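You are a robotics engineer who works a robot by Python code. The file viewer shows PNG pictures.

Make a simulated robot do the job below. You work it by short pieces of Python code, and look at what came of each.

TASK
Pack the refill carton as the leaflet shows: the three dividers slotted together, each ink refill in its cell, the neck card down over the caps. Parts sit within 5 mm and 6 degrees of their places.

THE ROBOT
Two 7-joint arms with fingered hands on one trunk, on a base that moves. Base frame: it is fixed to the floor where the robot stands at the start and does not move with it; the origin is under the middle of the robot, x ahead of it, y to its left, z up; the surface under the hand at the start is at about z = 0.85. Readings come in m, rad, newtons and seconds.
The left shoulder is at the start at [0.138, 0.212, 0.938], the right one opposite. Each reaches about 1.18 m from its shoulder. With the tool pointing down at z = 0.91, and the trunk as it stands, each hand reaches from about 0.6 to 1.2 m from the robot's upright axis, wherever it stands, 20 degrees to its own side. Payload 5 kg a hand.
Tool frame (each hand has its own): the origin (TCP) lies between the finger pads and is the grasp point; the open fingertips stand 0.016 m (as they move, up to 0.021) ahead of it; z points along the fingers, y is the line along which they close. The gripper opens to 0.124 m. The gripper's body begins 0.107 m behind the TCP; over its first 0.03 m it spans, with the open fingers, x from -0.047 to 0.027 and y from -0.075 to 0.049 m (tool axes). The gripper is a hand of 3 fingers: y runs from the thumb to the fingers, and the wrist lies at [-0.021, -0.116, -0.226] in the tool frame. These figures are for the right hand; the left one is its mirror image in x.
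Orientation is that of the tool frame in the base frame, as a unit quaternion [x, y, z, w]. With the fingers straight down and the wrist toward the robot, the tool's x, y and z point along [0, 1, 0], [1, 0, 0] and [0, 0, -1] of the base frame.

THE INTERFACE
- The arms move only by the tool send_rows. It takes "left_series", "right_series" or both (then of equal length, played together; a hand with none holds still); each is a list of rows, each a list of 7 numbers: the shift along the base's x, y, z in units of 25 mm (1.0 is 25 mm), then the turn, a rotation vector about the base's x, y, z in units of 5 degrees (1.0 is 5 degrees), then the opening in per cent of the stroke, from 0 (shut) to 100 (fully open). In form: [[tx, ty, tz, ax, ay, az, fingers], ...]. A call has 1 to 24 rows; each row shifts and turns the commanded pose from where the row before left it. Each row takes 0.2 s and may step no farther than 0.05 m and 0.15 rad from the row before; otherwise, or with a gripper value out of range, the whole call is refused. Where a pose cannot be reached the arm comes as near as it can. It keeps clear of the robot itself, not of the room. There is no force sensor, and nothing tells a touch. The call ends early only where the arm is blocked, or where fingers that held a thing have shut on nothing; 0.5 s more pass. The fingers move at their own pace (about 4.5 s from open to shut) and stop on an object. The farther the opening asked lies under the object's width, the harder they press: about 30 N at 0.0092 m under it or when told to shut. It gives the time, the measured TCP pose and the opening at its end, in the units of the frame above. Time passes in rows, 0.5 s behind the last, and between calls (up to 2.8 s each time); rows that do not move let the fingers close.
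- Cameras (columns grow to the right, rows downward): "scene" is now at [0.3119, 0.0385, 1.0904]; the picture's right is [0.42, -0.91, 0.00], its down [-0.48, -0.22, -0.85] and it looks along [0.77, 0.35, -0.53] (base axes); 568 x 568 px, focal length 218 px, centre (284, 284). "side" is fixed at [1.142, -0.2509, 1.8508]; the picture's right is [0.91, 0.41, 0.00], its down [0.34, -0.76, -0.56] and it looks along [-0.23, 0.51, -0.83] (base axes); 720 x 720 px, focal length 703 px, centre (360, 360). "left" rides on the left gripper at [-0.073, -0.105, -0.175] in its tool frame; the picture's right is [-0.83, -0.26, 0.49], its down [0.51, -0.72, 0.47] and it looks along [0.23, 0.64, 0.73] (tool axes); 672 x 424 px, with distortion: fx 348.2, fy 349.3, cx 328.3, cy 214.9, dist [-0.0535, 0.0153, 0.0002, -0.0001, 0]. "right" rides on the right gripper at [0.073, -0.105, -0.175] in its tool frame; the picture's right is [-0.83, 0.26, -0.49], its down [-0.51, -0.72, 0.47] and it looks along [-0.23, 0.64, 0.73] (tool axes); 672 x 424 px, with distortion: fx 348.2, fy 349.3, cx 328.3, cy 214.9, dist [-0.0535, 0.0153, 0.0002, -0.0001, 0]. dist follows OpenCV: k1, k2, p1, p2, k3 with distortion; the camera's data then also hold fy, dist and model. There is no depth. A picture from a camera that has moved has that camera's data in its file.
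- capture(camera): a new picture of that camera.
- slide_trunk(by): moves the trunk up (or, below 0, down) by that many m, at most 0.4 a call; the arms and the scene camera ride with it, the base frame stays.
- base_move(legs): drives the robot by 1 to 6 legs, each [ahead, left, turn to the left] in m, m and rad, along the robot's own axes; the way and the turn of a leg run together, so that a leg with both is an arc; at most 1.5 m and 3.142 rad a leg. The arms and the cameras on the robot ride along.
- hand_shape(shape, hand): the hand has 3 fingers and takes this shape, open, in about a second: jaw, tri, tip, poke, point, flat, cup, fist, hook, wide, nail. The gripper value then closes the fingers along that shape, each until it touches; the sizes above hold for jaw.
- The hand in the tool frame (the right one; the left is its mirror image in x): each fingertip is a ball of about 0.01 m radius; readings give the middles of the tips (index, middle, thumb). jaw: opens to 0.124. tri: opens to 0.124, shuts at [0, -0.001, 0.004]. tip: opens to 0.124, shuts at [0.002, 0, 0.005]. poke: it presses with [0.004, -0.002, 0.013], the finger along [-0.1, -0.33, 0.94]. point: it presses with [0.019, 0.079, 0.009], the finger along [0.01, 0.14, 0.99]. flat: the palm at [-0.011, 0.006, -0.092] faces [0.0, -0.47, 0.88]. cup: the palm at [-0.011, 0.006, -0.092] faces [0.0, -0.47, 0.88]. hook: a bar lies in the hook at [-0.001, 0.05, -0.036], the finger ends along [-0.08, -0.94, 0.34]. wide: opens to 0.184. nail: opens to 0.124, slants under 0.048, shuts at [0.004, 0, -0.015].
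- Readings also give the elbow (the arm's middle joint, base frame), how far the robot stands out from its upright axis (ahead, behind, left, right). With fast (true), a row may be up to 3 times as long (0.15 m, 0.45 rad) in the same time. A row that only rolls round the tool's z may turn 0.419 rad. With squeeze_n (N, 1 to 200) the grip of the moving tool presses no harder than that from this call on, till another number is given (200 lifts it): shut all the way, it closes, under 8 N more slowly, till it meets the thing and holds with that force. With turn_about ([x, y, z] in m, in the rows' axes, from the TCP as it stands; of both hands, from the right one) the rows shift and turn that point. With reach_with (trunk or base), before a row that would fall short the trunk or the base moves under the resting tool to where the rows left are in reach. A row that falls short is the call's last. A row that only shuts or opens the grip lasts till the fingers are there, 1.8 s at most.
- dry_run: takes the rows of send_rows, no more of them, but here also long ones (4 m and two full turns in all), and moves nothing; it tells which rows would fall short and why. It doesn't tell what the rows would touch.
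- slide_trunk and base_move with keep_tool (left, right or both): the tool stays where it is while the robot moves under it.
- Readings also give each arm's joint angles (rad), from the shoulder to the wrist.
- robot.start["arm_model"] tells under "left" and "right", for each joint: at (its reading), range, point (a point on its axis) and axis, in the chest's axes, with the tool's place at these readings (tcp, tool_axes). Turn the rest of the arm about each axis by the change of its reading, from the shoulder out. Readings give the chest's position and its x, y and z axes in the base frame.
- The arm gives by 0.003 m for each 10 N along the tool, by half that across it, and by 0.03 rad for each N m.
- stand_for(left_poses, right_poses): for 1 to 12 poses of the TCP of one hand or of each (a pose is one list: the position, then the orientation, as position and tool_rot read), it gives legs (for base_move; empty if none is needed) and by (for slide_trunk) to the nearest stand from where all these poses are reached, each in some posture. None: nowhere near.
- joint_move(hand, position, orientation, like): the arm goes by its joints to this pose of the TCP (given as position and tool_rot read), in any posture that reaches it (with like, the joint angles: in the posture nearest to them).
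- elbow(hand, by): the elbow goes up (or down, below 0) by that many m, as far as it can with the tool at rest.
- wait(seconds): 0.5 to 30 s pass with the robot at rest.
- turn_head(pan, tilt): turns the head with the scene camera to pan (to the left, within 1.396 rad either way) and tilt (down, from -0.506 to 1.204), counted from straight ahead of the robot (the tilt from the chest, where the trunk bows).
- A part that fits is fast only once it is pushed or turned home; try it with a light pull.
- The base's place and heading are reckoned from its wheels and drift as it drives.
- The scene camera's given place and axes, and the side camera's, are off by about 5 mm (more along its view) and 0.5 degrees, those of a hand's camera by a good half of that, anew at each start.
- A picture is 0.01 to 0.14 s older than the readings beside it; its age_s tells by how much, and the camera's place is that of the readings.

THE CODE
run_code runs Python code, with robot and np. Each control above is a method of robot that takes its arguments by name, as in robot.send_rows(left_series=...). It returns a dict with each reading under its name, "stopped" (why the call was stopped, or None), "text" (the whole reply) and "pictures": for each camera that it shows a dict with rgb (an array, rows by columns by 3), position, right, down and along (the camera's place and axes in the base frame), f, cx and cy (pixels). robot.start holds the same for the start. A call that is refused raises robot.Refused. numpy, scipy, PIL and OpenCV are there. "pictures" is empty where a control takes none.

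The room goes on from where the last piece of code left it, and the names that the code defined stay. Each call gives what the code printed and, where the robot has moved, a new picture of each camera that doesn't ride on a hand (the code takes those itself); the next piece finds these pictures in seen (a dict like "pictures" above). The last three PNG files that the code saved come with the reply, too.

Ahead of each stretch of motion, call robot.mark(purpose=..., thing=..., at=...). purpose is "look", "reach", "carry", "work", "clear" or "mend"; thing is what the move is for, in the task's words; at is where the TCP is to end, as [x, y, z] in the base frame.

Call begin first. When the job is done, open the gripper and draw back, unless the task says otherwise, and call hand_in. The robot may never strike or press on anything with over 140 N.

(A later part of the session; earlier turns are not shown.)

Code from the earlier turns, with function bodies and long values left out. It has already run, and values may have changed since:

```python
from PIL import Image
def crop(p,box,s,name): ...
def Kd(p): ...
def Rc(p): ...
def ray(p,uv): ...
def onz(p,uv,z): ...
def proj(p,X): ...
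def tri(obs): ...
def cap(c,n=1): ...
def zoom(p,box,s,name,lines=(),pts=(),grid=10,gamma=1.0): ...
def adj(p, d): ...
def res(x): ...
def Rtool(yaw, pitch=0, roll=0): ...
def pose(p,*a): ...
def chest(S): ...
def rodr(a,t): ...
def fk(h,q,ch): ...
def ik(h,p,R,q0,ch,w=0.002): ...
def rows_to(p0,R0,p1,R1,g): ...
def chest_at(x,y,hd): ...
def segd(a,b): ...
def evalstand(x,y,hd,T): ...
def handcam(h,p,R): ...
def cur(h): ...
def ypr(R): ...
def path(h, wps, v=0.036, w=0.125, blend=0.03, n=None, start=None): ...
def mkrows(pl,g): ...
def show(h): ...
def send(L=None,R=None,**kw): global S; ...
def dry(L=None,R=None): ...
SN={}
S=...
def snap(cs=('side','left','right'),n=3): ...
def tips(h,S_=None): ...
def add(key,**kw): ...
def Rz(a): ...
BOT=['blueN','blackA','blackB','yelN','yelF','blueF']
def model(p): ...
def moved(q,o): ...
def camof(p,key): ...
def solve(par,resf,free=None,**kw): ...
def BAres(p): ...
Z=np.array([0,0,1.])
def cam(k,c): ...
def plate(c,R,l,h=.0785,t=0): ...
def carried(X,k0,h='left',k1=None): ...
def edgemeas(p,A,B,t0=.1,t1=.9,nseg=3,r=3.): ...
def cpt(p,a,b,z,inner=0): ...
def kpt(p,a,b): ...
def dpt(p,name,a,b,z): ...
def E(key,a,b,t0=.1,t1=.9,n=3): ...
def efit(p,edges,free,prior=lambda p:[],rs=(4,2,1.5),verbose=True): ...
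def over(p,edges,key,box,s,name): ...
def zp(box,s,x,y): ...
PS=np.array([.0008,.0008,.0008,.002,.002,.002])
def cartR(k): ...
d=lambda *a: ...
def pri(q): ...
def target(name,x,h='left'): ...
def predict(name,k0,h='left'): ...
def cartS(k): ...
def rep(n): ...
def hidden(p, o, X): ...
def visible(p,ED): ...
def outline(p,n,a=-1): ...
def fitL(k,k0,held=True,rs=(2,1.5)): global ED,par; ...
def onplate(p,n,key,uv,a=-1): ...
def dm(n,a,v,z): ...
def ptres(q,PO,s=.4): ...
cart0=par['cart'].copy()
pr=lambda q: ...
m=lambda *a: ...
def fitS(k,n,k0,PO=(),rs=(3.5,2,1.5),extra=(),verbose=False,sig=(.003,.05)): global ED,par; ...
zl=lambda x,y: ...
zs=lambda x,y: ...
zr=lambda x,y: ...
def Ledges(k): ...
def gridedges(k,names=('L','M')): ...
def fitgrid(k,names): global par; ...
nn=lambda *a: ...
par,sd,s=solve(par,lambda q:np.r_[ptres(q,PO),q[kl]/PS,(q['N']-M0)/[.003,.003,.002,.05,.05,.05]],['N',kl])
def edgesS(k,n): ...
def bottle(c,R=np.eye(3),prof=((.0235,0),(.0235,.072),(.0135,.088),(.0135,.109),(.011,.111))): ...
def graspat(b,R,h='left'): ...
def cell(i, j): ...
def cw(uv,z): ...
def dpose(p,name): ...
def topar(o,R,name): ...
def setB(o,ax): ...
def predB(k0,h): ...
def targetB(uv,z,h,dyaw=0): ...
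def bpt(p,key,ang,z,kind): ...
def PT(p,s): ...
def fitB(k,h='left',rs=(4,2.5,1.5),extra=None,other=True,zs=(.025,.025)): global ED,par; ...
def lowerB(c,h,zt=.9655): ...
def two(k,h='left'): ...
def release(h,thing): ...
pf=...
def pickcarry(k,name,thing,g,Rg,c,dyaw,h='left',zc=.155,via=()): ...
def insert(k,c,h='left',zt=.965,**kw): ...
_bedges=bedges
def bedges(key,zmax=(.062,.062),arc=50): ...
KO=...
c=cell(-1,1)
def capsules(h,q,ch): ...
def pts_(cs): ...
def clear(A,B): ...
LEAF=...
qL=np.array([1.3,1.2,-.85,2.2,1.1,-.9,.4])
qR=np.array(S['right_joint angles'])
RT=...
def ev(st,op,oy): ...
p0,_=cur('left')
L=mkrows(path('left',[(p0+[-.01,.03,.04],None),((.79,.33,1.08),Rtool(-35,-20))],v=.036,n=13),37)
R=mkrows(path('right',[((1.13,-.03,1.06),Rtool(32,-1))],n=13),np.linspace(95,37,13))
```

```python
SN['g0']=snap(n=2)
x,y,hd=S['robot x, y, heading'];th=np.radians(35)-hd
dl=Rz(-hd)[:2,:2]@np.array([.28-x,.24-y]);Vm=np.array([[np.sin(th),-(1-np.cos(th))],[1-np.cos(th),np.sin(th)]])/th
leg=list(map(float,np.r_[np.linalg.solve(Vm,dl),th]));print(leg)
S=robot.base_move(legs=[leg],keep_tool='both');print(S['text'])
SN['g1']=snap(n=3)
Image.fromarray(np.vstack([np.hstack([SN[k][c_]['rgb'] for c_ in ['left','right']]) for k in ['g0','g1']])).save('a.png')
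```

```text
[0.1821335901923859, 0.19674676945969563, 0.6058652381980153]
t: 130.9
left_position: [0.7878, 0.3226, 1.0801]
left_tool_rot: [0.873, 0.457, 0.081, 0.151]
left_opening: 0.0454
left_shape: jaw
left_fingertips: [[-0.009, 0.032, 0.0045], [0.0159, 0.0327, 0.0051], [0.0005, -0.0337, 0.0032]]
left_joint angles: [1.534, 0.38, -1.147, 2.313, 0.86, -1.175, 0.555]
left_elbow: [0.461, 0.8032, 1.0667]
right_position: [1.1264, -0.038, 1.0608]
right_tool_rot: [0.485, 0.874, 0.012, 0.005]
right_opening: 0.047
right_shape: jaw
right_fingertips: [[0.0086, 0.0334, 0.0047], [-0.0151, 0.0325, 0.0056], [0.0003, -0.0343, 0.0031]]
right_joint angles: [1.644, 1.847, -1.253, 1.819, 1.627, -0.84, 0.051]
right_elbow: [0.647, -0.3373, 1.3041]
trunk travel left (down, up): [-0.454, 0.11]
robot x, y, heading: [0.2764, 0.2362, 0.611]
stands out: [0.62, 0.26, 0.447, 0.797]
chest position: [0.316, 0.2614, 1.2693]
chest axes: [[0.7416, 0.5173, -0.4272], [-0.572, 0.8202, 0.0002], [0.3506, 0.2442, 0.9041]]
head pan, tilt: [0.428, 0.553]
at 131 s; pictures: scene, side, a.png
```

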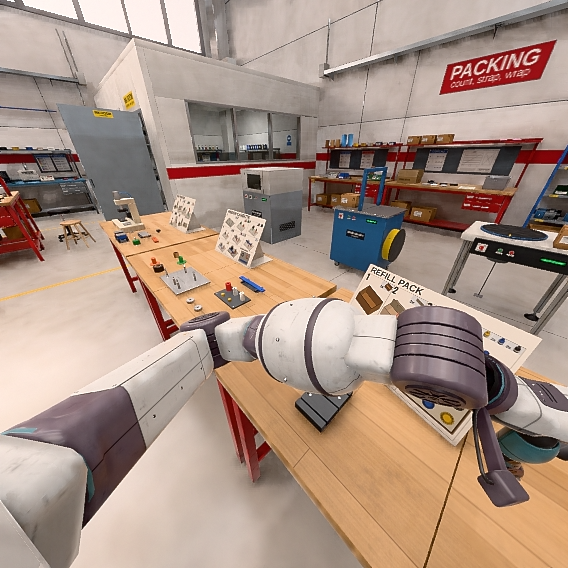

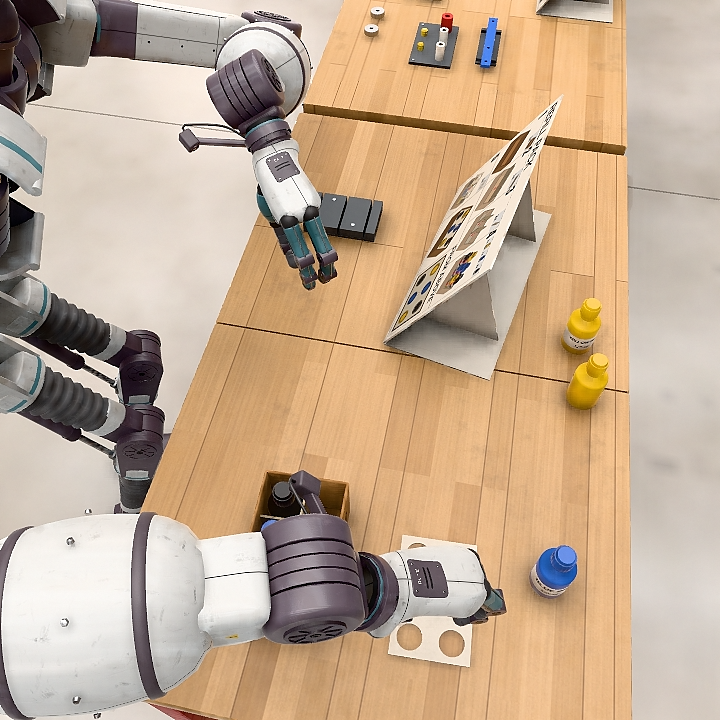

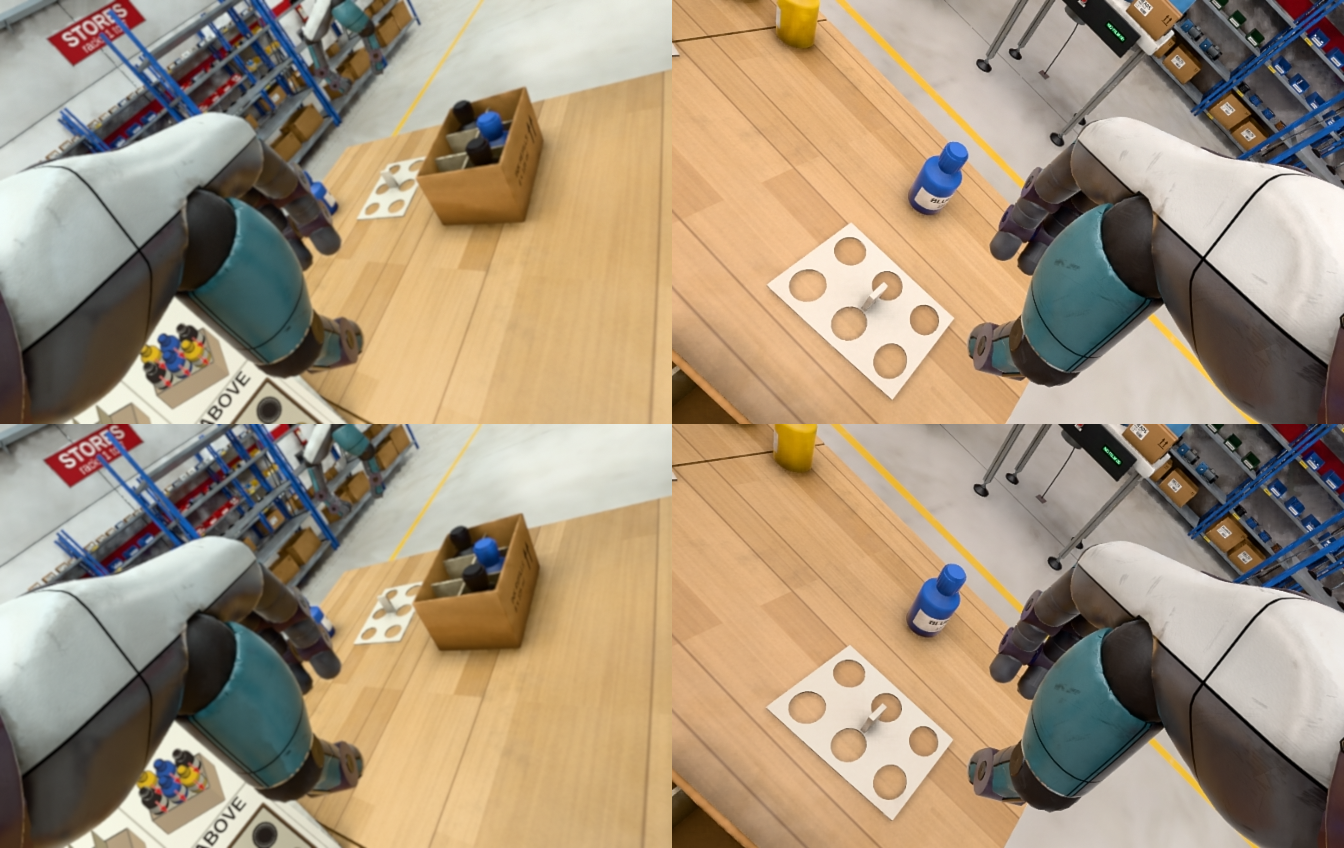

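```python
_camof=camof
def camof(p,key):
    q=SN[key[0]][key[1]]
    if key[0]=='g1' and key[1]!='side':
        o=p['odo2'];c0=np.array([1.,.15,0]);t=c0-Rz(o[2])@c0;q=moved(q,[o[0]+t[0],o[1]+t[1],o[2]])
        return adj(q,p['D'+key[1]]+p.get(key,np.zeros(6)))
    return _camof(p,key)
def cardE(k,n=4): return [E(k,('k',-1,1),('k',1,1)),E(k,('k',1,1),('k',1,-1)),E(k,('k',-1,1),('k',-1,-1),.05,.9 if n==4 else .3),E(k,('k',-1,-1),('k',1,-1))][:n]
for k in ('g0','g1'):
    kl,kr=(k,'left'),(k,'right');p=dict(par);p['odo2']=np.array([.002,.003,0]);p[kl]=np.zeros(6);p[kr]=np.zeros(6)
    ED=cardE(kr)+cardE(kl,3)
    p,sd=efit(p,ED,['odo2',kl,kr],lambda q:np.r_[q[kl]/PS,q[kr]/PS,q['odo2']/[.01,.01,.005]],rs=(6,3,1.5),verbose=False)
    print(k,p['odo2'],sd['odo2'],p[kl],p[kr])
zoom(camof(p,kr),(80,0,330,410),2.5,'a.png',lines=bottle(np.r_[par['blueF'],.8497],prof=pf)+bottle(np.r_[par['yelN'],.8497],prof=pf)+[[kpt(p,a,b) for a,b in((1,1),(1,-1),(-1,-1),(-1,1),(1,1))]],grid=20)
zoom(camof(p,kl),(345,75,555,240),5,'b.png',pts=[cpt(p,a,b,z) for a in(-1,1) for b in(-1,1) for z in (0,1)],grid=20)
pg=p
```

```text
g0 [0. 0. 0.] [0.01  0.01  0.005] [-0.0004  0.0002  0.0002 -0.0014 -0.001   0.0001] [-0.0003 -0.0002  0.0012  0.0002 -0.0006  0.0001]
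g1 [ 0.0026  0.0044 -0.0009] [0.001  0.001  0.0028] [-0.0001 -0.0002  0.0002 -0.0001  0.0007 -0.    ] [-0.0007  0.0004  0.0005 -0.0011 -0.002  -0.0002]
at 131 s; pictures: a.png, b.png
```

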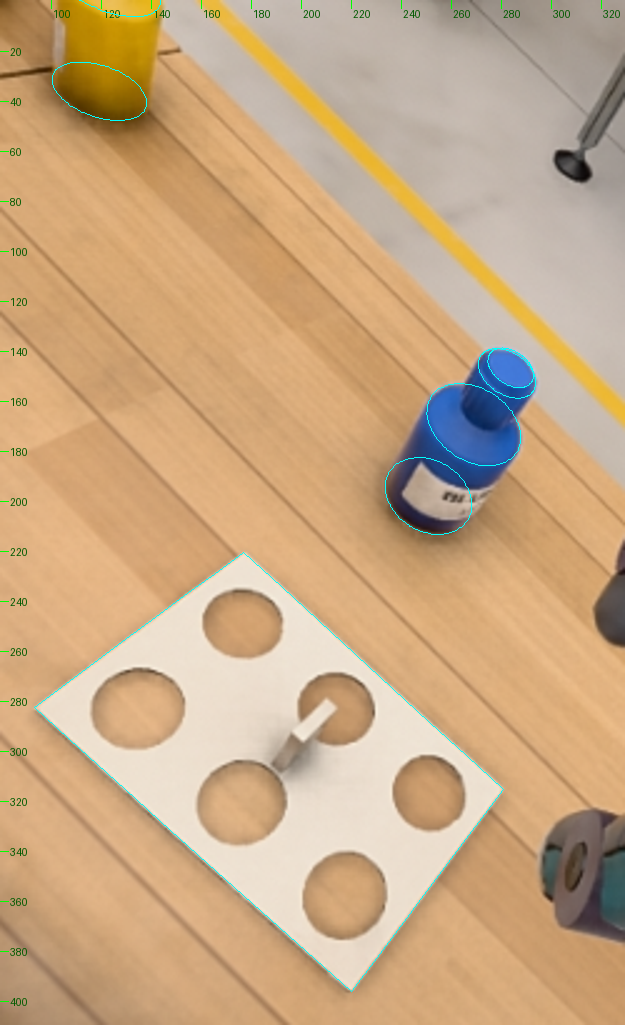

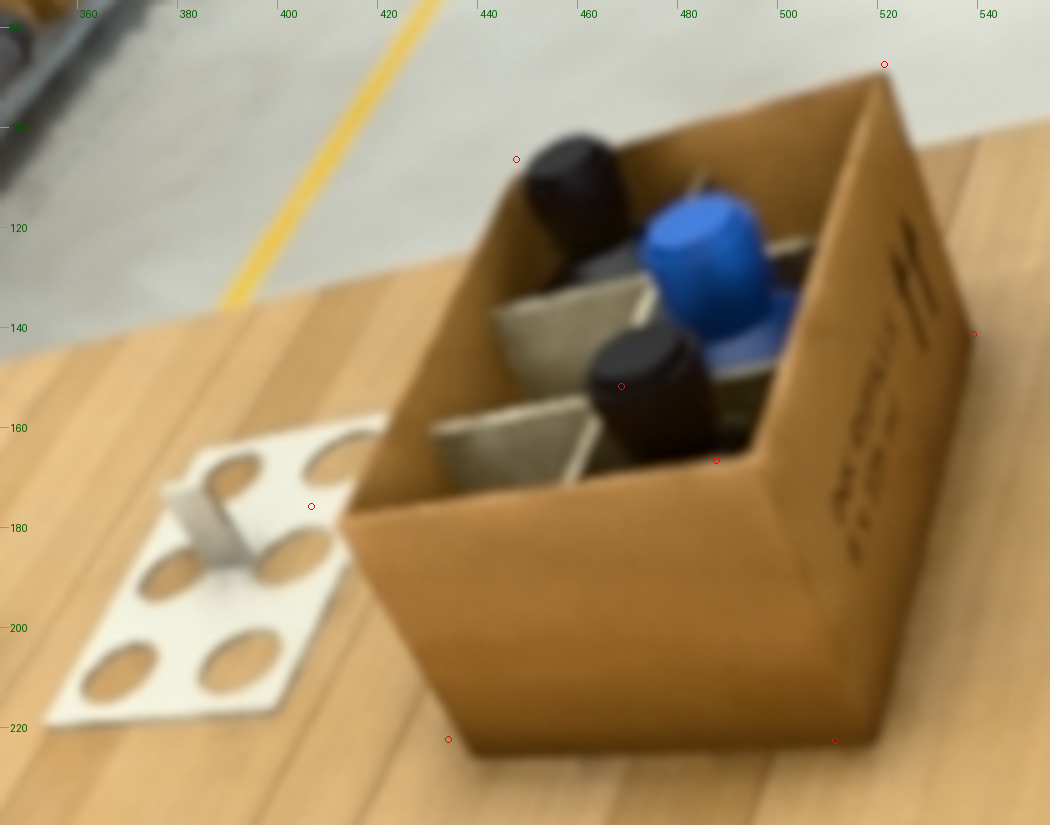

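```python
o=pg['odo2'];c0=np.array([1.,.15,0]);tt=np.r_[o[:2],0]+c0-Rz(o[2])@c0
ti=-Rz(-o[2])@tt;INV=[ti[0],ti[1],-o[2]]
zl=lambda x,y:zp((345,75),5,x,y)
PO=[(kl,('c',1,1,1),zl(334,519)),(kl,('c',1,1,0),zl(474,758)),(kl,('c',-1,1,0),zl(878,746)),(kl,('c',-1,-1,0),zl(973,340)),(kl,('c',-1,-1,1),zl(885,68))]
pg,sd,s=solve(pg,lambda q:np.r_[ptres(q,PO),(q['cart'][3:]-cart0[3:])/.00005],['cart']);print(pg['cart'],s.cost)
par=pg;OLD=set(SN)
w2n=lambda xy:(Rz(INV[2])@np.r_[xy[:2],0]+ti)[:2]
for n in ['cart','card']: par[n]=np.r_[w2n(par[n]),par[n][2]+INV[2],par[n][3:]]
for n in BOT: par[n]=w2n(par[n])
_camof2=camof
def camof(p,key):
    q=_camof2(p,key)
    return moved(q,INV) if key[1]=='side' and key[0] not in OLD else q
Rg=Rtool(30,-1);g=graspat(par['blueF'],Rg,'right')+.002*Z
robot.mark(purpose='reach',thing='second blue ink refill',at=g.tolist())
R=mkrows(path('right',[(g+[-.012,-.015,.065],Rg),(g+.028*Z,None)],v=.036,blend=.025),37)
if dry(R=R):
    send(R=R);cap('side',4);SN['h1']=snap(n=3)
    zoom(cam('h1','right'),(180,200,430,424),2.5,'a.png',lines=bottle(np.r_[par['blueF'],.8497],prof=pf),pts=list(tips('right')),grid=20)
```

```text
[0.9304 0.0041 0.2712 0.1175 0.1744 0.099 ] 4.546431858774077
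9 rows: every row is in reach
right p [1.2558 0.124  0.983 ] ypr [30.15 -1.18  0.02] open 0.047 tips [[0.0086, 0.0334, 0.0047], [-0.0151, 0.0325, 0.0056], [0.0003, -0.0343, 0.0031]] elbow [0.8099, -0.2212, 1.2295] q [1.611, 1.398, -1.211, 1.525, 1.346, -0.881, 0.26] t 133.1 stopped None
at 133 s; pictures: scene, side, a.png
```

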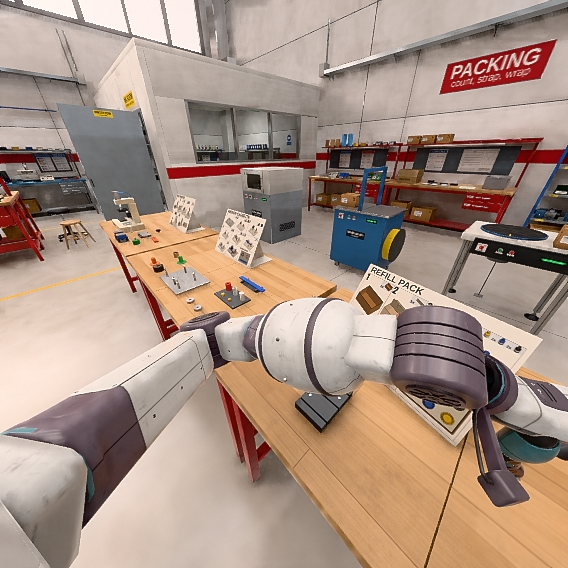

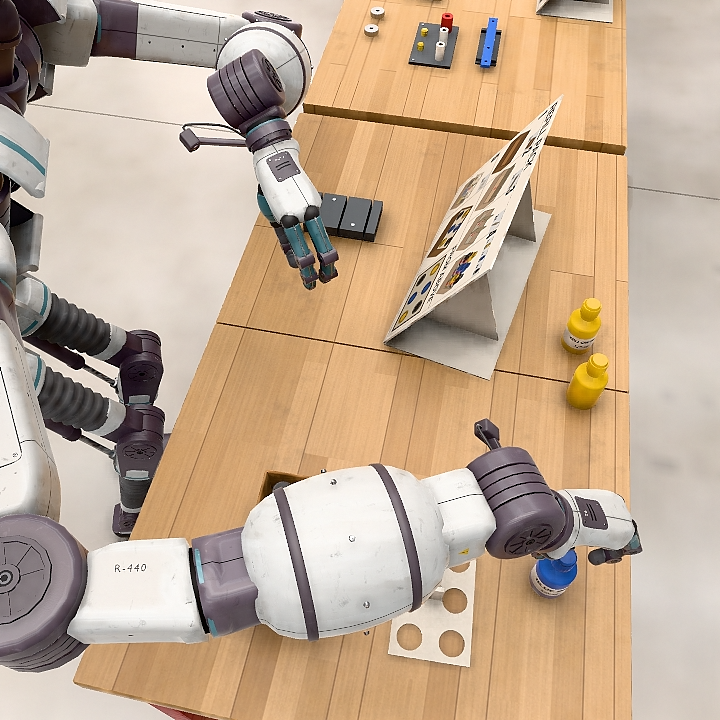

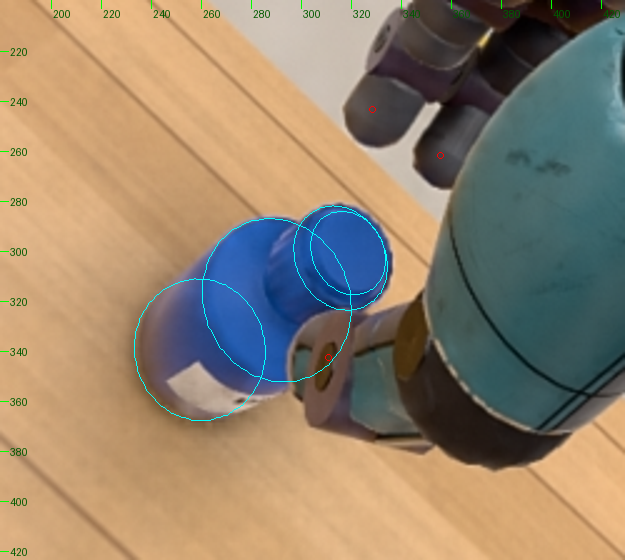

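```python
c=cell(1,0);print(c)
pickcarry('h','blueF','second blue ink refill',g,Rg,c,-5,'right',zc=.15)
Bp=par['B'].copy();o_,R_=dpose(par,'B');ln=bottle(o_,R_,pf[:2]);cp=[cpt(par,a,b,z) for a in(-1,1) for b in(-1,1) for z in (0,1)]
zoom(cam('h3','right'),(90,200,400,424),3,'a.png',lines=ln,pts=cp,grid=20,gamma=.7)
zoom(cam('h3','side'),(220,460,370,650),5,'b.png',lines=ln,pts=cp,gamma=.7)
zoom(cam('h3','left'),(345,30,555,240),4,'c.png',lines=ln,pts=cp,grid=20)
```

```text
[ 0.0284 -0.0001]
right p [1.2573 0.1229 0.9548] ypr [29.84 -0.63 -0.17] open 0.0213 tips [[0.0088, 0.0179, 0.0048], [-0.0164, 0.0184, 0.0058], [-0.0003, -0.0234, 0.003]] elbow [0.813, -0.2146, 1.2205] q [1.574, 1.386, -1.222, 1.508, 1.335, -0.843, 0.262] t 136.5 stopped None
18 rows: every row is in reach
right p [0.9537 0.0082 1.0667] ypr [25.   -1.08  0.01] open 0.0187 tips [[0.0088, 0.0179, 0.0048], [-0.0153, 0.0182, 0.005], [0.0002, -0.0226, 0.0039]] elbow [0.5352, -0.368, 1.3227] q [1.738, 2.089, -1.328, 2.325, 1.34, -0.89, 0.55] t 140.5 stopped None
B mm [ 29.6  -0.5 111.9] deg [ 0.25 -0.42  0.  ]
at 141 s; pictures: scene, side, a.png, b.png, c.png
```

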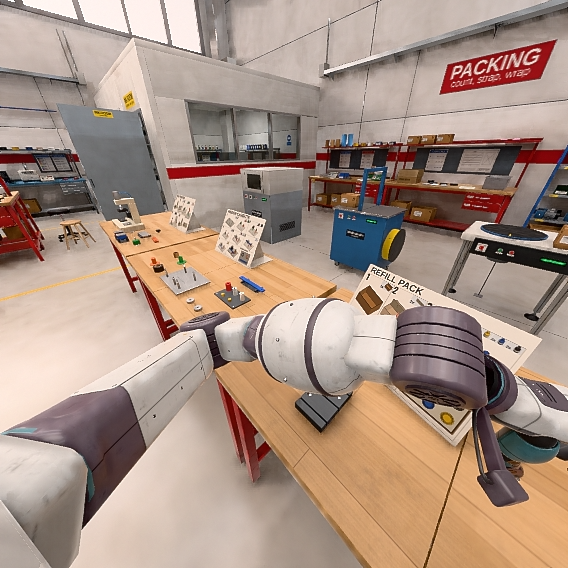

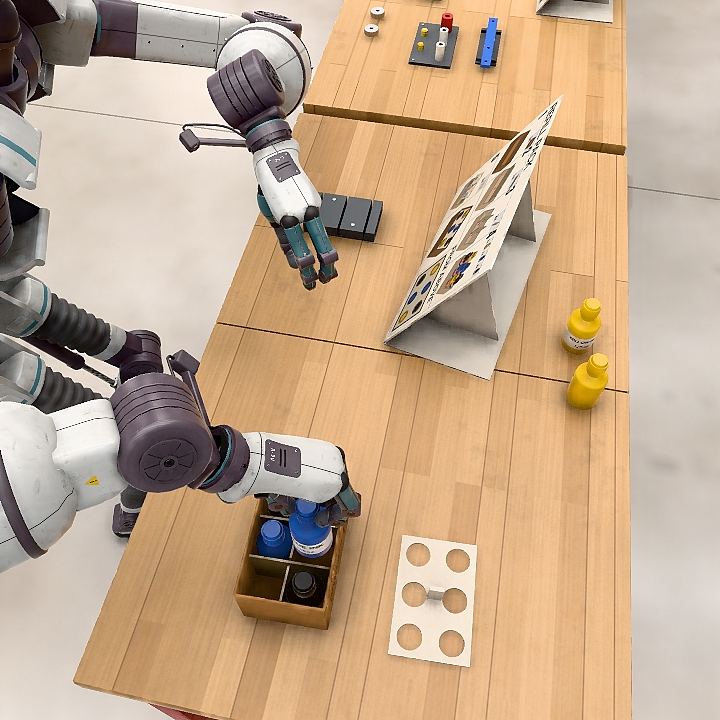

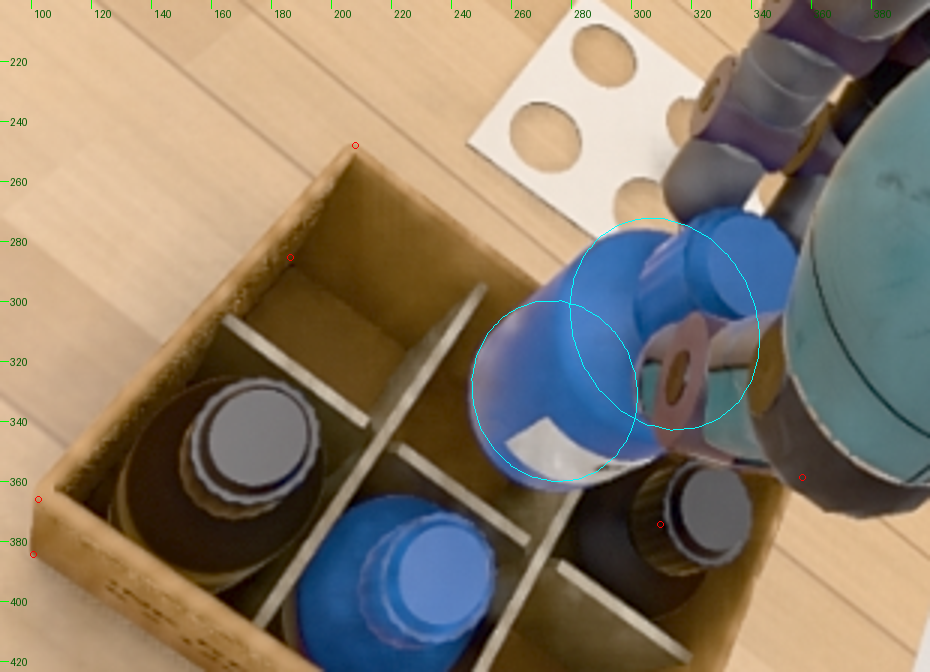

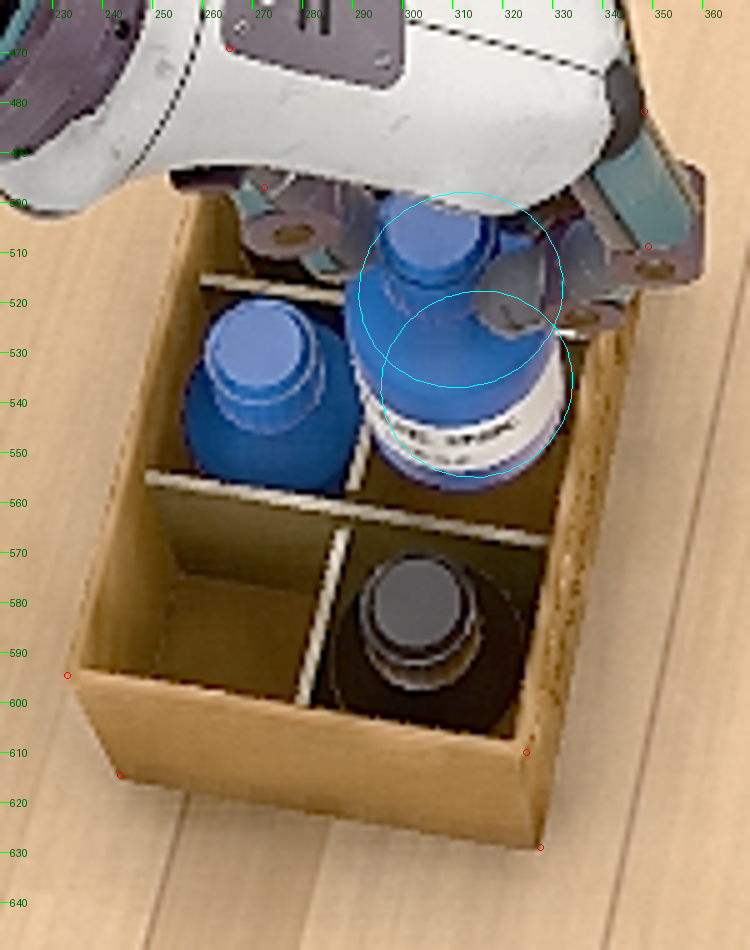

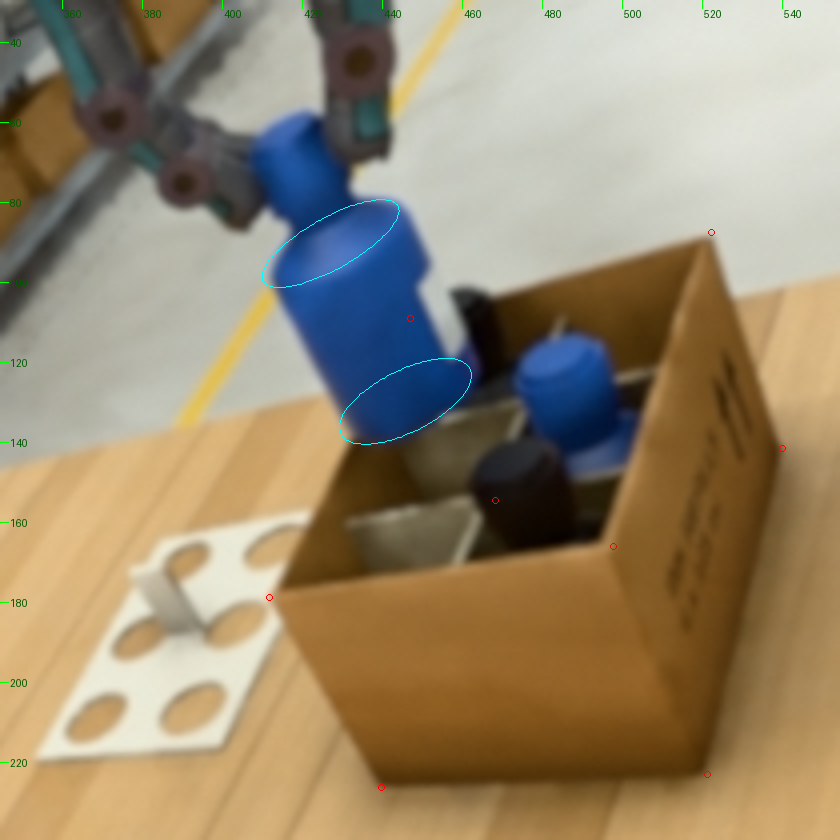

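```python
def cartL(k): return [E(k,('c',1,1,0),('c',1,1,1)),E(k,('c',-1,-1,0),('c',-1,-1,1)),E(k,('c',-1,1,0),('c',1,1,0)),E(k,('c',-1,1,0),('c',-1,-1,0)),E(k,('c',-1,1,1,1),('c',1,1,1,1)),E(k,('c',-1,1,1,1),('c',-1,-1,1,1)),E(k,('c',1,1,1),('c',1,-1,1),.05,.3,1)]
def topE(k,n,segs): return [E(k,('d',n,a,1,1),('d',n,a,-1,1),t0,t1,1) for a in (-1,1) for t0,t1 in segs]
def fitB2(k,rs=(2.5,1.5),dv=None,use=('left','right','side'),sidegrid=True):
    global par,ED
    kl,kr,ks=[(k,c_) for c_ in ('left','right','side')];p=dict(par);p[kl]=KO.copy();p[kr]=np.zeros(6)
    if dv is not None:p['B']=p['B']+np.r_[dv,0,0,0,0]
    x0=p['B'].copy();c1=p['cart'].copy();g0={n:p[n].copy() for n in 'LMN'}
    E0=cartL(kl)+cardE(kl,1)+cartS(ks)[:5]+(topE(ks,'M',((.05,.4),(.6,.95)))+topE(ks,'L',((.73,.92),)) if sidegrid else [])+topE(kr,'L',((.05,.27),(.4,.6)))+topE(kr,'N',((.05,.4),(.6,.9)))+[E(kr,('c',-1,1,1,1),('c',-1,-1,1,1),.03,.4,2),E(kr,('c',1,1,1),('c',1,-1,1),.03,.3,2),E(kr,('c',-1,1,1),('c',1,1,1))]
    pr0=lambda q:np.r_[q[kl]/PS,q[kr]/PS/1.5,(q['cart']-c1)/[.003,.003,.03,5e-5,5e-5,5e-5],np.concatenate([(q[n]-g0[n])/[.0007,.0007,.0003,.004,.004,.01] for n in 'LMN'])]
    p,sd=efit(p,E0,['cart',kl,kr,'L','M','N'],pr0,rs=(1.5,1.2),verbose=False)
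    par=p
    EB=visible(p,(bedges(kl) if 'left' in use else [])+(bedges(ks,(.04,.04),70) if 'side' in use else [])+(_bedges(kr,(.035,.05),60) if 'right' in use else []))
    par,sd=efit(p,EB,['B'],lambda q:(q['B']-x0)/[.003,.003,.0015,.017,.017,.001],rs=rs,verbose=False);ED=E0+EB
    print('cart',par['cart'][:2],np.degrees(par['cart'][2]).round(2),'L',(par['L'][:2]*1e3).round(1),'M,N',(par['M'][1]*1e3).round(1),(par['N'][1]*1e3).round(1),par[kr]);rep('B');print('sd',sd['B'][:3]*1000,np.degrees(sd['B'][3:5]))
    o_,R=dpose(par,'B');ims=[]
    for key in (kr,kl,ks):
        c_=camof(par,key);u,v=proj(c_,o_+.02*Z)[0].astype(int);w=70 if key[1]=='right' else 45
        zoom(c_,(u-w,v-w,u+w,v+w),210/w,'t.png',lines=[[PT(par,e[1])+t*(PT(par,e[2])-PT(par,e[1])) for t in e[3:5]] for e in ED if e[0]==key],grid=0,gamma=.7);ims.append(np.array(Image.open('t.png').resize((420,420))))
    import os;os.remove('t.png');Image.fromarray(np.hstack(ims)).save('a.png')
KO=np.zeros(6);par['rb']=np.array([.0252])
fitB2('h3',dv=[-.002,-.0035]);KO=par[('h3','left')].copy()
```

```text
cart [ 0.9284 -0.0013] 15.34 L [-0.1 -0.1] M,N -28.8 28.8 [ 0.      0.      0.0002  0.0004 -0.0006 -0.0011]
B mm [ 27.2  -2.6 110.4] deg [ 1.02 -0.18  0.  ]
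sd [0.1698 0.2318 0.2861] [0.71   0.5013]
at 141 s; pictures: a.png
```

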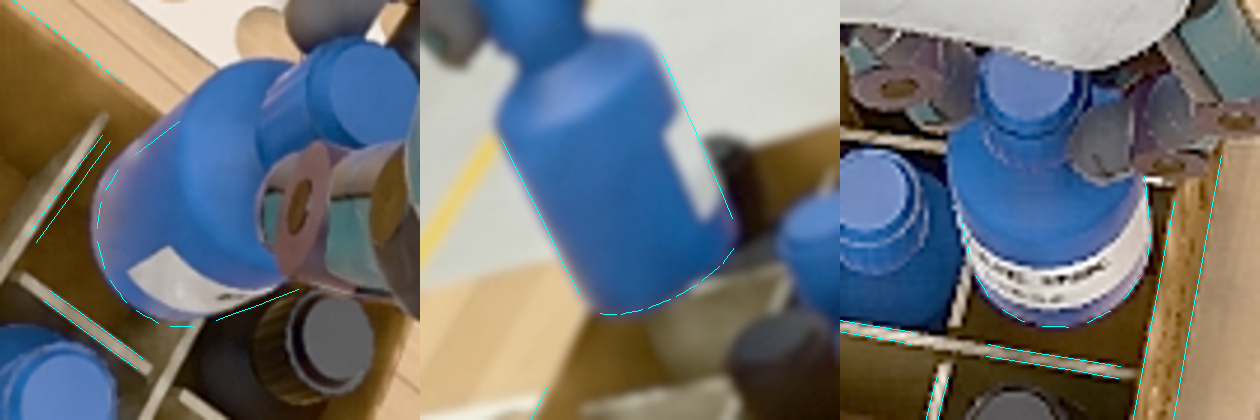

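```python
def fitB2(k,rs=(2.5,1.5),dv=None,use=('left','right','side'),sidegrid=True,redges=None):
    global par,ED
    kl,kr,ks=[(k,c_) for c_ in ('left','right','side')];p=dict(par);p[kl]=KO.copy();p[kr]=np.zeros(6)
    if dv is not None:p['B']=p['B']+np.r_[dv,0,0,0,0]
    x0=p['B'].copy();c1=p['cart'].copy();g0={n:p[n].copy() for n in 'LMN'}
    E1=[E(kr,('k',-1,1),('k',1,1),.05,.8),E(kr,('k',-1,1),('k',-1,-1),.03,.3),E(kr,('c',-1,1,1,1),('c',-1,-1,1,1),.03,.4,2),E(kr,('c',1,1,1),('c',1,-1,1),.03,.3,2),E(kr,('c',-1,1,1),('c',1,1,1))] if redges is None else redges[0]
    p,sd=efit(p,E1,[kr],lambda q:q[kr]/PS/2,rs=(6,3),verbose=False)
    E0=E1+cartL(kl)+cardE(kl,1)+(cartS(ks)[:5]+topE(ks,'M',((.05,.4),(.6,.95)))+topE(ks,'L',((.73,.92),)) if sidegrid else [])+(topE(kr,'L',((.05,.27),(.4,.6)))+topE(kr,'N',((.05,.4),(.6,.9))) if redges is None else redges[1])
    pr0=lambda q:np.r_[q[kl]/PS,q[kr]/PS/2,(q['cart']-c1)/[.003,.003,.03,5e-5,5e-5,5e-5],np.concatenate([(q[n]-g0[n])/[.0007,.0007,.0003,.004,.004,.01] for n in 'LMN'])]
    p,sd=efit(p,E0,['cart',kl,kr,'L','M','N'],pr0,rs=(1.5,1.2),verbose=False)
    par=p
    EB=visible(p,(bedges(kl) if 'left' in use else [])+(bedges(ks,(.04,.04),70) if 'side' in use else [])+(_bedges(kr,(.035,.05),60) if 'right' in use else []))
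    par,sd=efit(p,EB,['B'],lambda q:(q['B']-x0)/[.003,.003,.0015,.017,.017,.001],rs=rs,verbose=False);ED=E0+EB
    print('cart',par['cart'][:2],np.degrees(par['cart'][2]).round(2),'L',(par['L'][:2]*1e3).round(1),'M,N',(par['M'][1]*1e3).round(1),(par['N'][1]*1e3).round(1),par[kr]);rep('B');print('sd',sd['B'][:3]*1000,np.degrees(sd['B'][3:5]))
    o_,R=dpose(par,'B');ims=[]
    for key in (kr,kl,ks):
        c_=camof(par,key);u,v=proj(c_,o_+.02*Z)[0].astype(int);w=70 if key[1]=='right' else 45
        zoom(c_,(u-w,v-w,u+w,v+w),210/w,'t.png',lines=[[PT(par,e[1])+t*(PT(par,e[2])-PT(par,e[1])) for t in e[3:5]] for e in ED if e[0]==key],grid=0,gamma=.7);ims.append(np.array(Image.open('t.png').resize((420,420))))
    import os;os.remove('t.png');Image.fromarray(np.hstack(ims)).save('a.png')
par['N']=np.array([-.0004,.0283,.0043,0,0,0])
fitB2('h3');c=cell(1,0)
def prelower(k,c,h):
    inw=-np.array([np.sign(c[0]),np.sign(c[1])*(abs(c[1])>.02)])
    par['B'][3:]=(par['B'][3:]+Bp[3:])/2
    assert np.abs(par['B'][:2]-c).max()<.006
    a=targetB(c+.0005*inw,.104,h);b=targetB(c+.0002*inw,.090,h)
    send(**{h[0].upper():mkrows(path(h,[a,b],v=.006,blend=.002),0)})
    SN[k+'4']=snap(n=2);predB(k+'3',h);rep('B');par['B'][:2]=(par['B'][:2]+c)/2
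prelower('h',c,'right');B1=par['B'].copy();fitB2('h4')
```

```text
cart [ 0.9286 -0.0015] 15.22 L [-0.2 -0.1] M,N -28.7 27.8 [-0.0016 -0.0012  0.0001 -0.0045  0.0071  0.0009]
B mm [ 27.   -0.9 111. ] deg [ 0.47 -0.25  0.  ]
sd [0.1545 0.1871 0.2822] [0.5849 0.4551]
right p [0.9545 0.0117 1.0448] ypr [24.65 -0.41 -0.42] open 0.0187 tips [[0.0088, 0.0179, 0.0048], [-0.0153, 0.0182, 0.005], [0.0002, -0.0226, 0.0039]] elbow [0.5468, -0.3687, 1.3275] q [1.717, 2.073, -1.363, 2.327, 1.281, -0.864, 0.593] t 142.1 stopped None
B mm [27.5  1.2 89.2] deg [-0.18  0.26  0.  ]
cart [ 0.9287 -0.0014] 15.3 L [-0.3 -0.1] M,N -28.7 27.3 [-0.0025 -0.0011  0.0006 -0.0053  0.0053  0.0021]
B mm [27.1  0.8 94.9] deg [-0.84 -0.73  0.  ]
sd [0.1771 0.1473 0.39  ] [0.5367 0.5065]
at 142 s; pictures: scene, side, a.png
```

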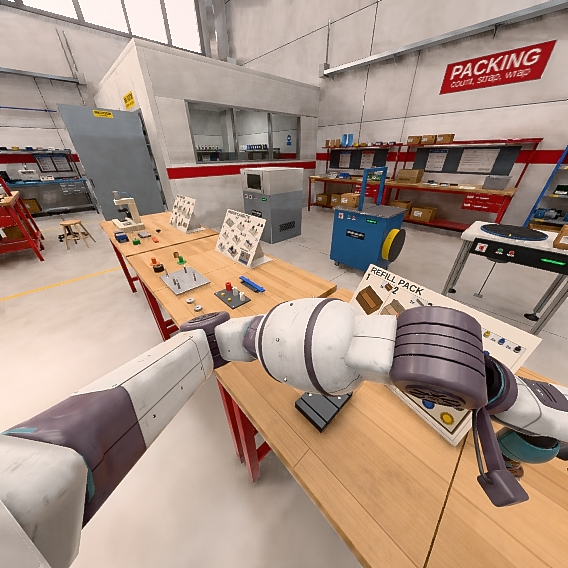

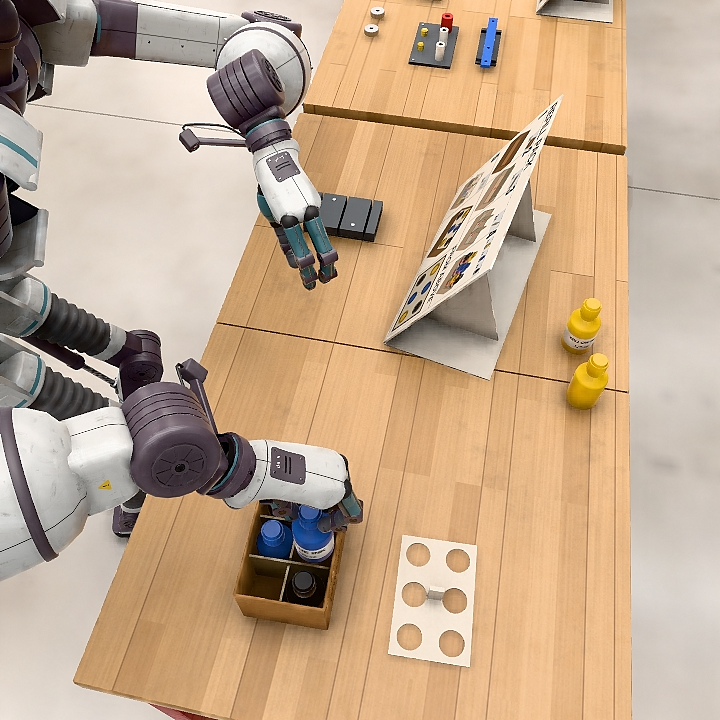

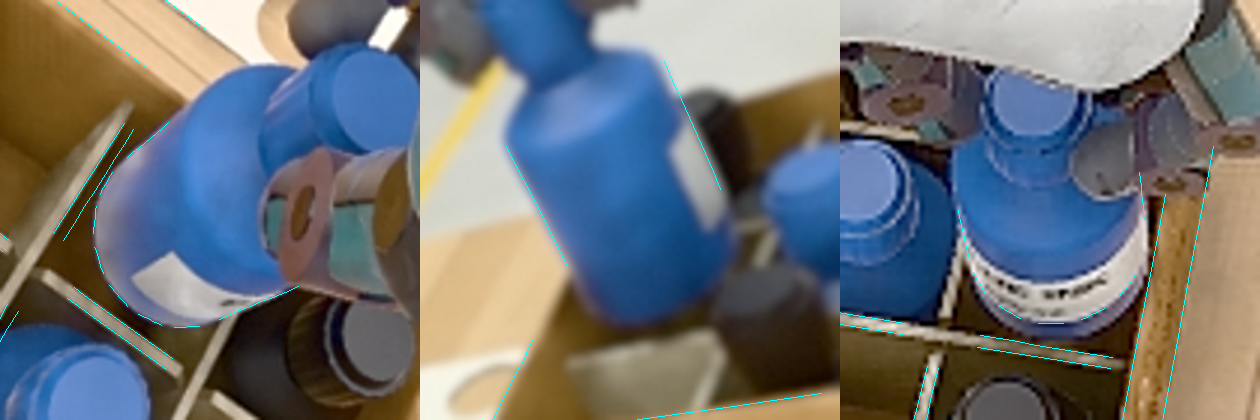

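```python
par['B']=B1.copy();o_,R_=dpose(par,'B');rep('B');rep('N');rep('M');rep('L')
ln=bottle(o_,R_,pf[:1])+[[dpt(par,n,0,-1,1),dpt(par,n,0,1,1)] for n in 'LMN']+[[cpt(par,a,b,1,i) for a,b in((1,1),(1,-1),(-1,-1),(-1,1),(1,1))] for i in (0,1)]
zoom(cam('h4','right'),(70,200,380,424),3.5,'a.png',lines=ln,grid=20,gamma=.7)
zoom(cam('h4','side'),(230,490,360,620),7,'b.png',lines=ln,gamma=.7)
```

```text
B mm [28.   0.6 89.2] deg [-0.18  0.26  0.  ]
N mm [-0.4 27.3  4.3] deg [0.15 0.01 0.55]
M mm [ -0.5 -28.7   4.3] deg [ 0.04 -0.    0.19]
L mm [-0.3 -0.1  4.5] deg [ 0.14  0.07 -1.05]
at 142 s; pictures: a.png, b.png
```

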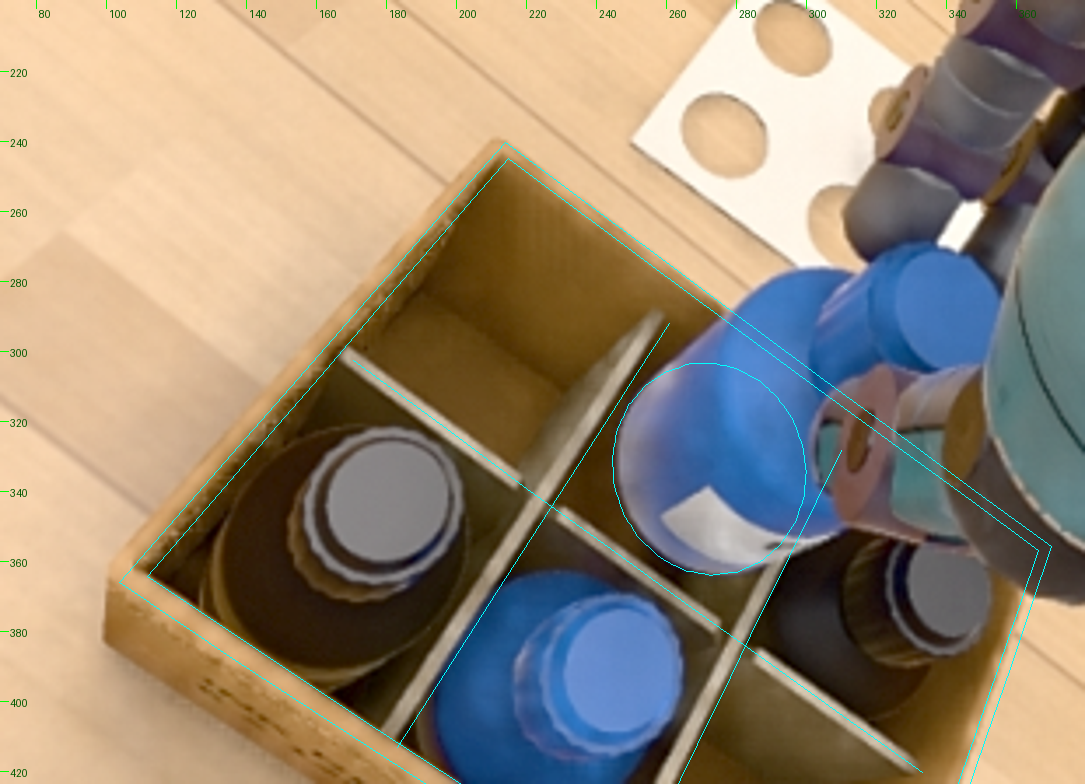

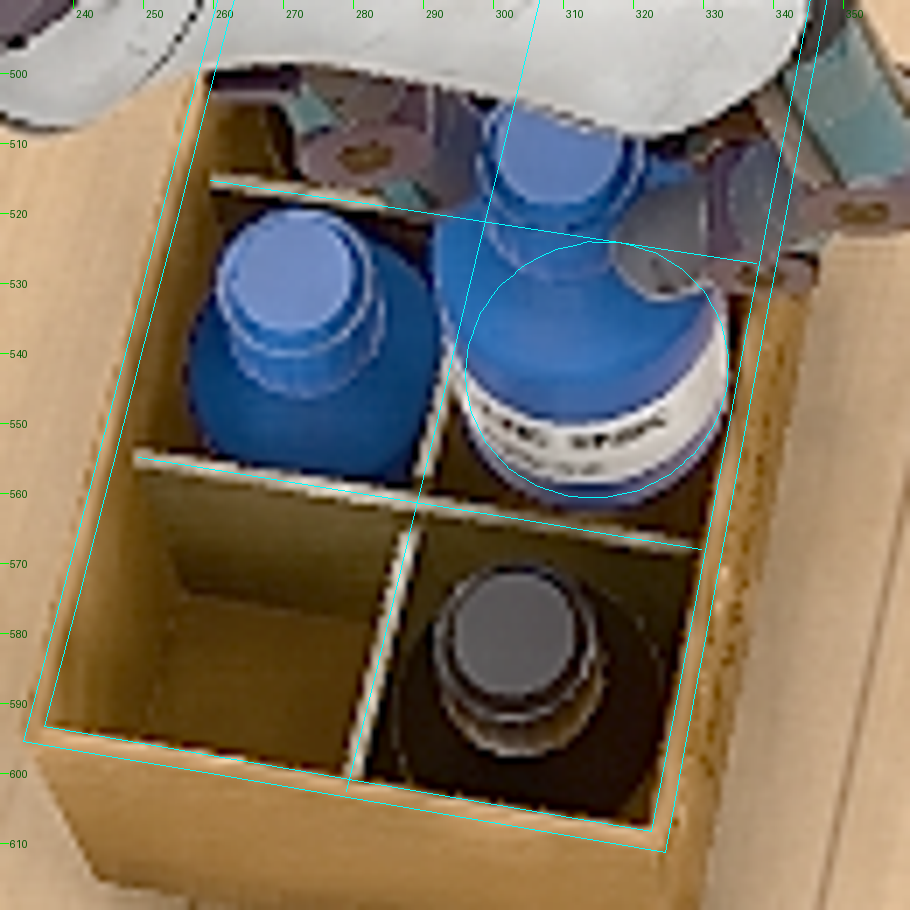

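```python
par['N']=np.array([-.0004,.0282,.0043,0,0,0]);par['L']=np.array([-.0004,-.0002,.0043,0,0,0])
par['B'][:2]=[.0278,-.0018]
lowerB(c,'right',.967);SN['h5']=snap(('left','right'),n=1);two('h5','right')
```

```text
right p [0.9555 0.0137 0.968 ] ypr [24.66 -0.5  -0.36] open 0.0207 tips [[0.0088, 0.0179, 0.0048], [-0.0153, 0.0182, 0.005], [-0.0003, -0.023, 0.0034]] elbow [0.5691, -0.3649, 1.3168] q [1.7, 2.032, -1.541, 2.314, 1.068, -0.742, 0.71] t 144.4 stopped None
at 144 s; pictures: scene, side, b.png
```

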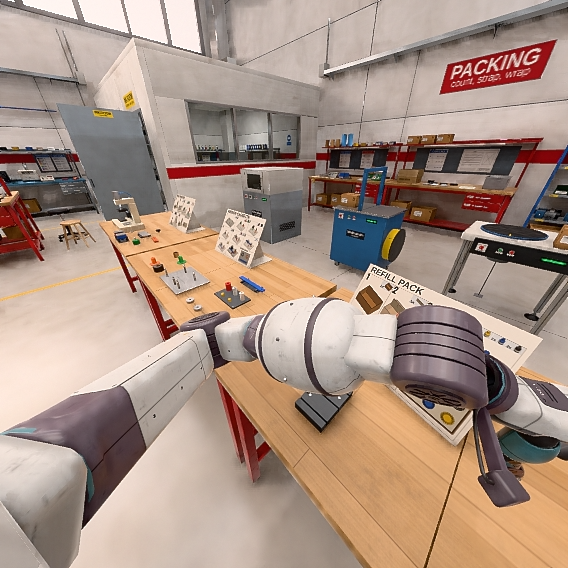

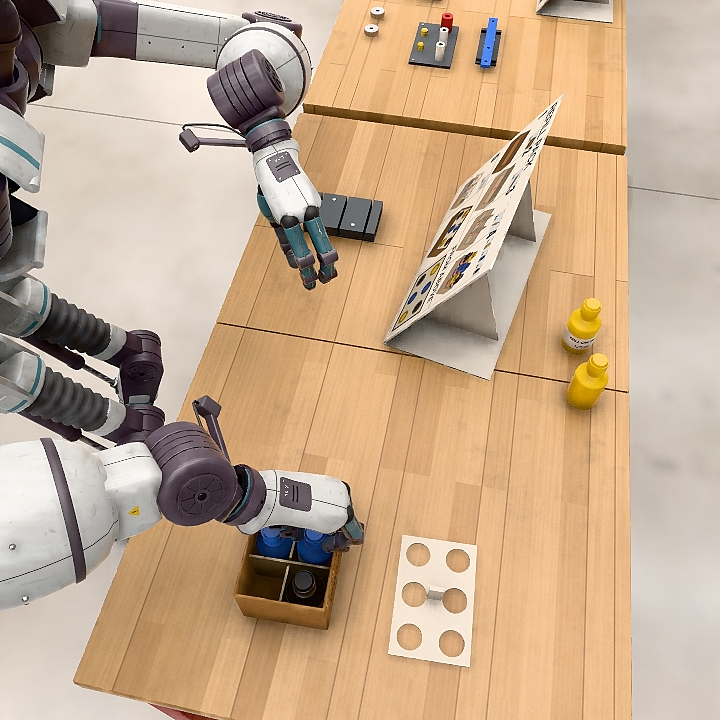

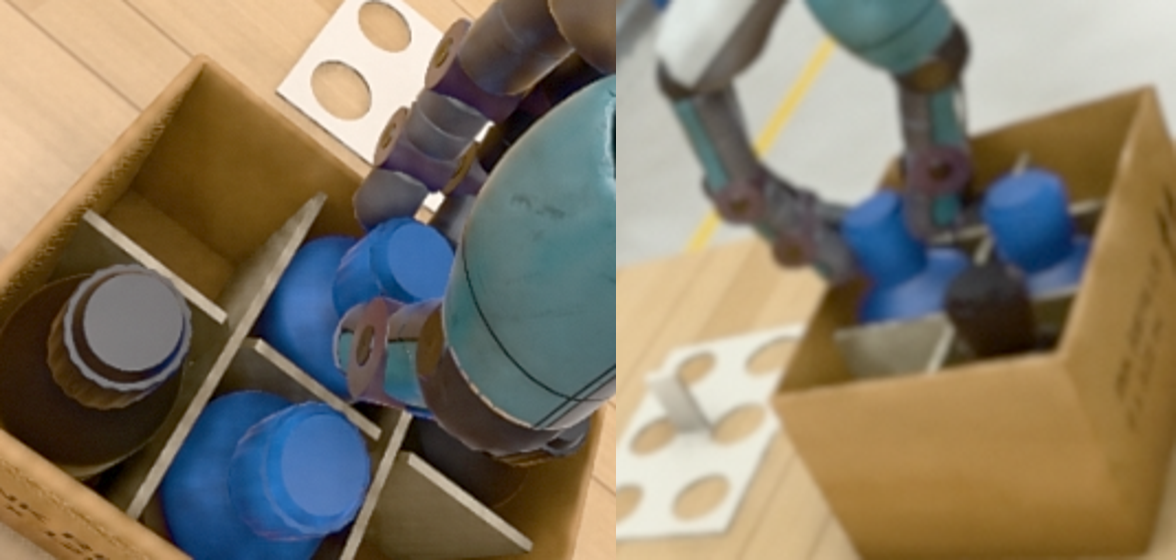

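```python
def release(h,thing):
    p0,_=cur(h);robot.mark(purpose='clear',thing=thing,at=(p0+.03*Z).tolist())
    send(**{h[0].upper():[[0]*6+[26]]+[[0,0,z/.025,0,0,0,g] for z,g in ((.005,26),(.012,26),(.014,33))]})
def checkpath(pl):
    ch=chest(S);q=np.array(S['right_joint angles']);A=pts_(capsules('left',S['left_joint angles'],ch));m=[]
    for p_,R_ in pl[1::2]+pl[-1:]:
        q,e=ik('right',p_,R_,q,ch);B=pts_(capsules('right',q,ch)+[(p_-.03*Z,p_-.09*Z,.026)]);m.append((clear(A,B),clear(B,LEAF),-e))
    m=np.min(m,0);print('clear: other arm %.3f leaflet %.3f err %.4f'%tuple(m));return m[0]>.04 and m[1]>.035
release('right','second blue ink refill')
Rg=Rtool(75,-1);g=graspat(par['yelN'],Rg,'right')+.002*Z
robot.mark(purpose='reach',thing='first yellow ink refill',at=g.tolist())
p0,_=cur('right')
pl=path('right',[(p0+[.035,.025,.025],None),((1.15,.23,1.03),Rtool(52,-1)),(g+[-.008,-.03,.06],Rg),(g+.028*Z,None)],v=.04,blend=.03);R=mkrows(pl,37)
if checkpath(pl) and dry(R=R):
    send(R=R);cap('side',4);SN['i1']=snap(n=2)
    zoom(cam('i1','right'),(180,200,430,424),2.5,'a.png',lines=bottle(np.r_[par['yelN'],.8497],prof=pf),pts=list(tips('right')),grid=20)
```

```text
right p [0.9537 0.0142 0.9977] ypr [24.65 -0.41 -0.42] open 0.0375 tips [[0.0096, 0.03, 0.0045], [-0.0158, 0.0297, 0.0048], [-0.0003, -0.0312, 0.0042]] elbow [0.5592, -0.3647, 1.3233] q [1.693, 2.053, -1.464, 2.327, 1.152, -0.782, 0.668] t 146.5 stopped None
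clear: other arm 0.142 leaflet 0.076 err -0.0000
16 rows: every row is in reach
right p [1.2229 0.4345 0.9856] ypr [75.29 -1.33  0.4 ] open 0.0424 tips [[0.0098, 0.032, 0.0042], [-0.0171, 0.033, 0.0058], [-0.0009, -0.0339, 0.0043]] elbow [0.9151, -0.0136, 1.1894] q [1.772, 0.908, -1.274, 1.23, 1.698, -1.014, -0.485] t 150.2 stopped None
at 150 s; pictures: scene, side, a.png
```

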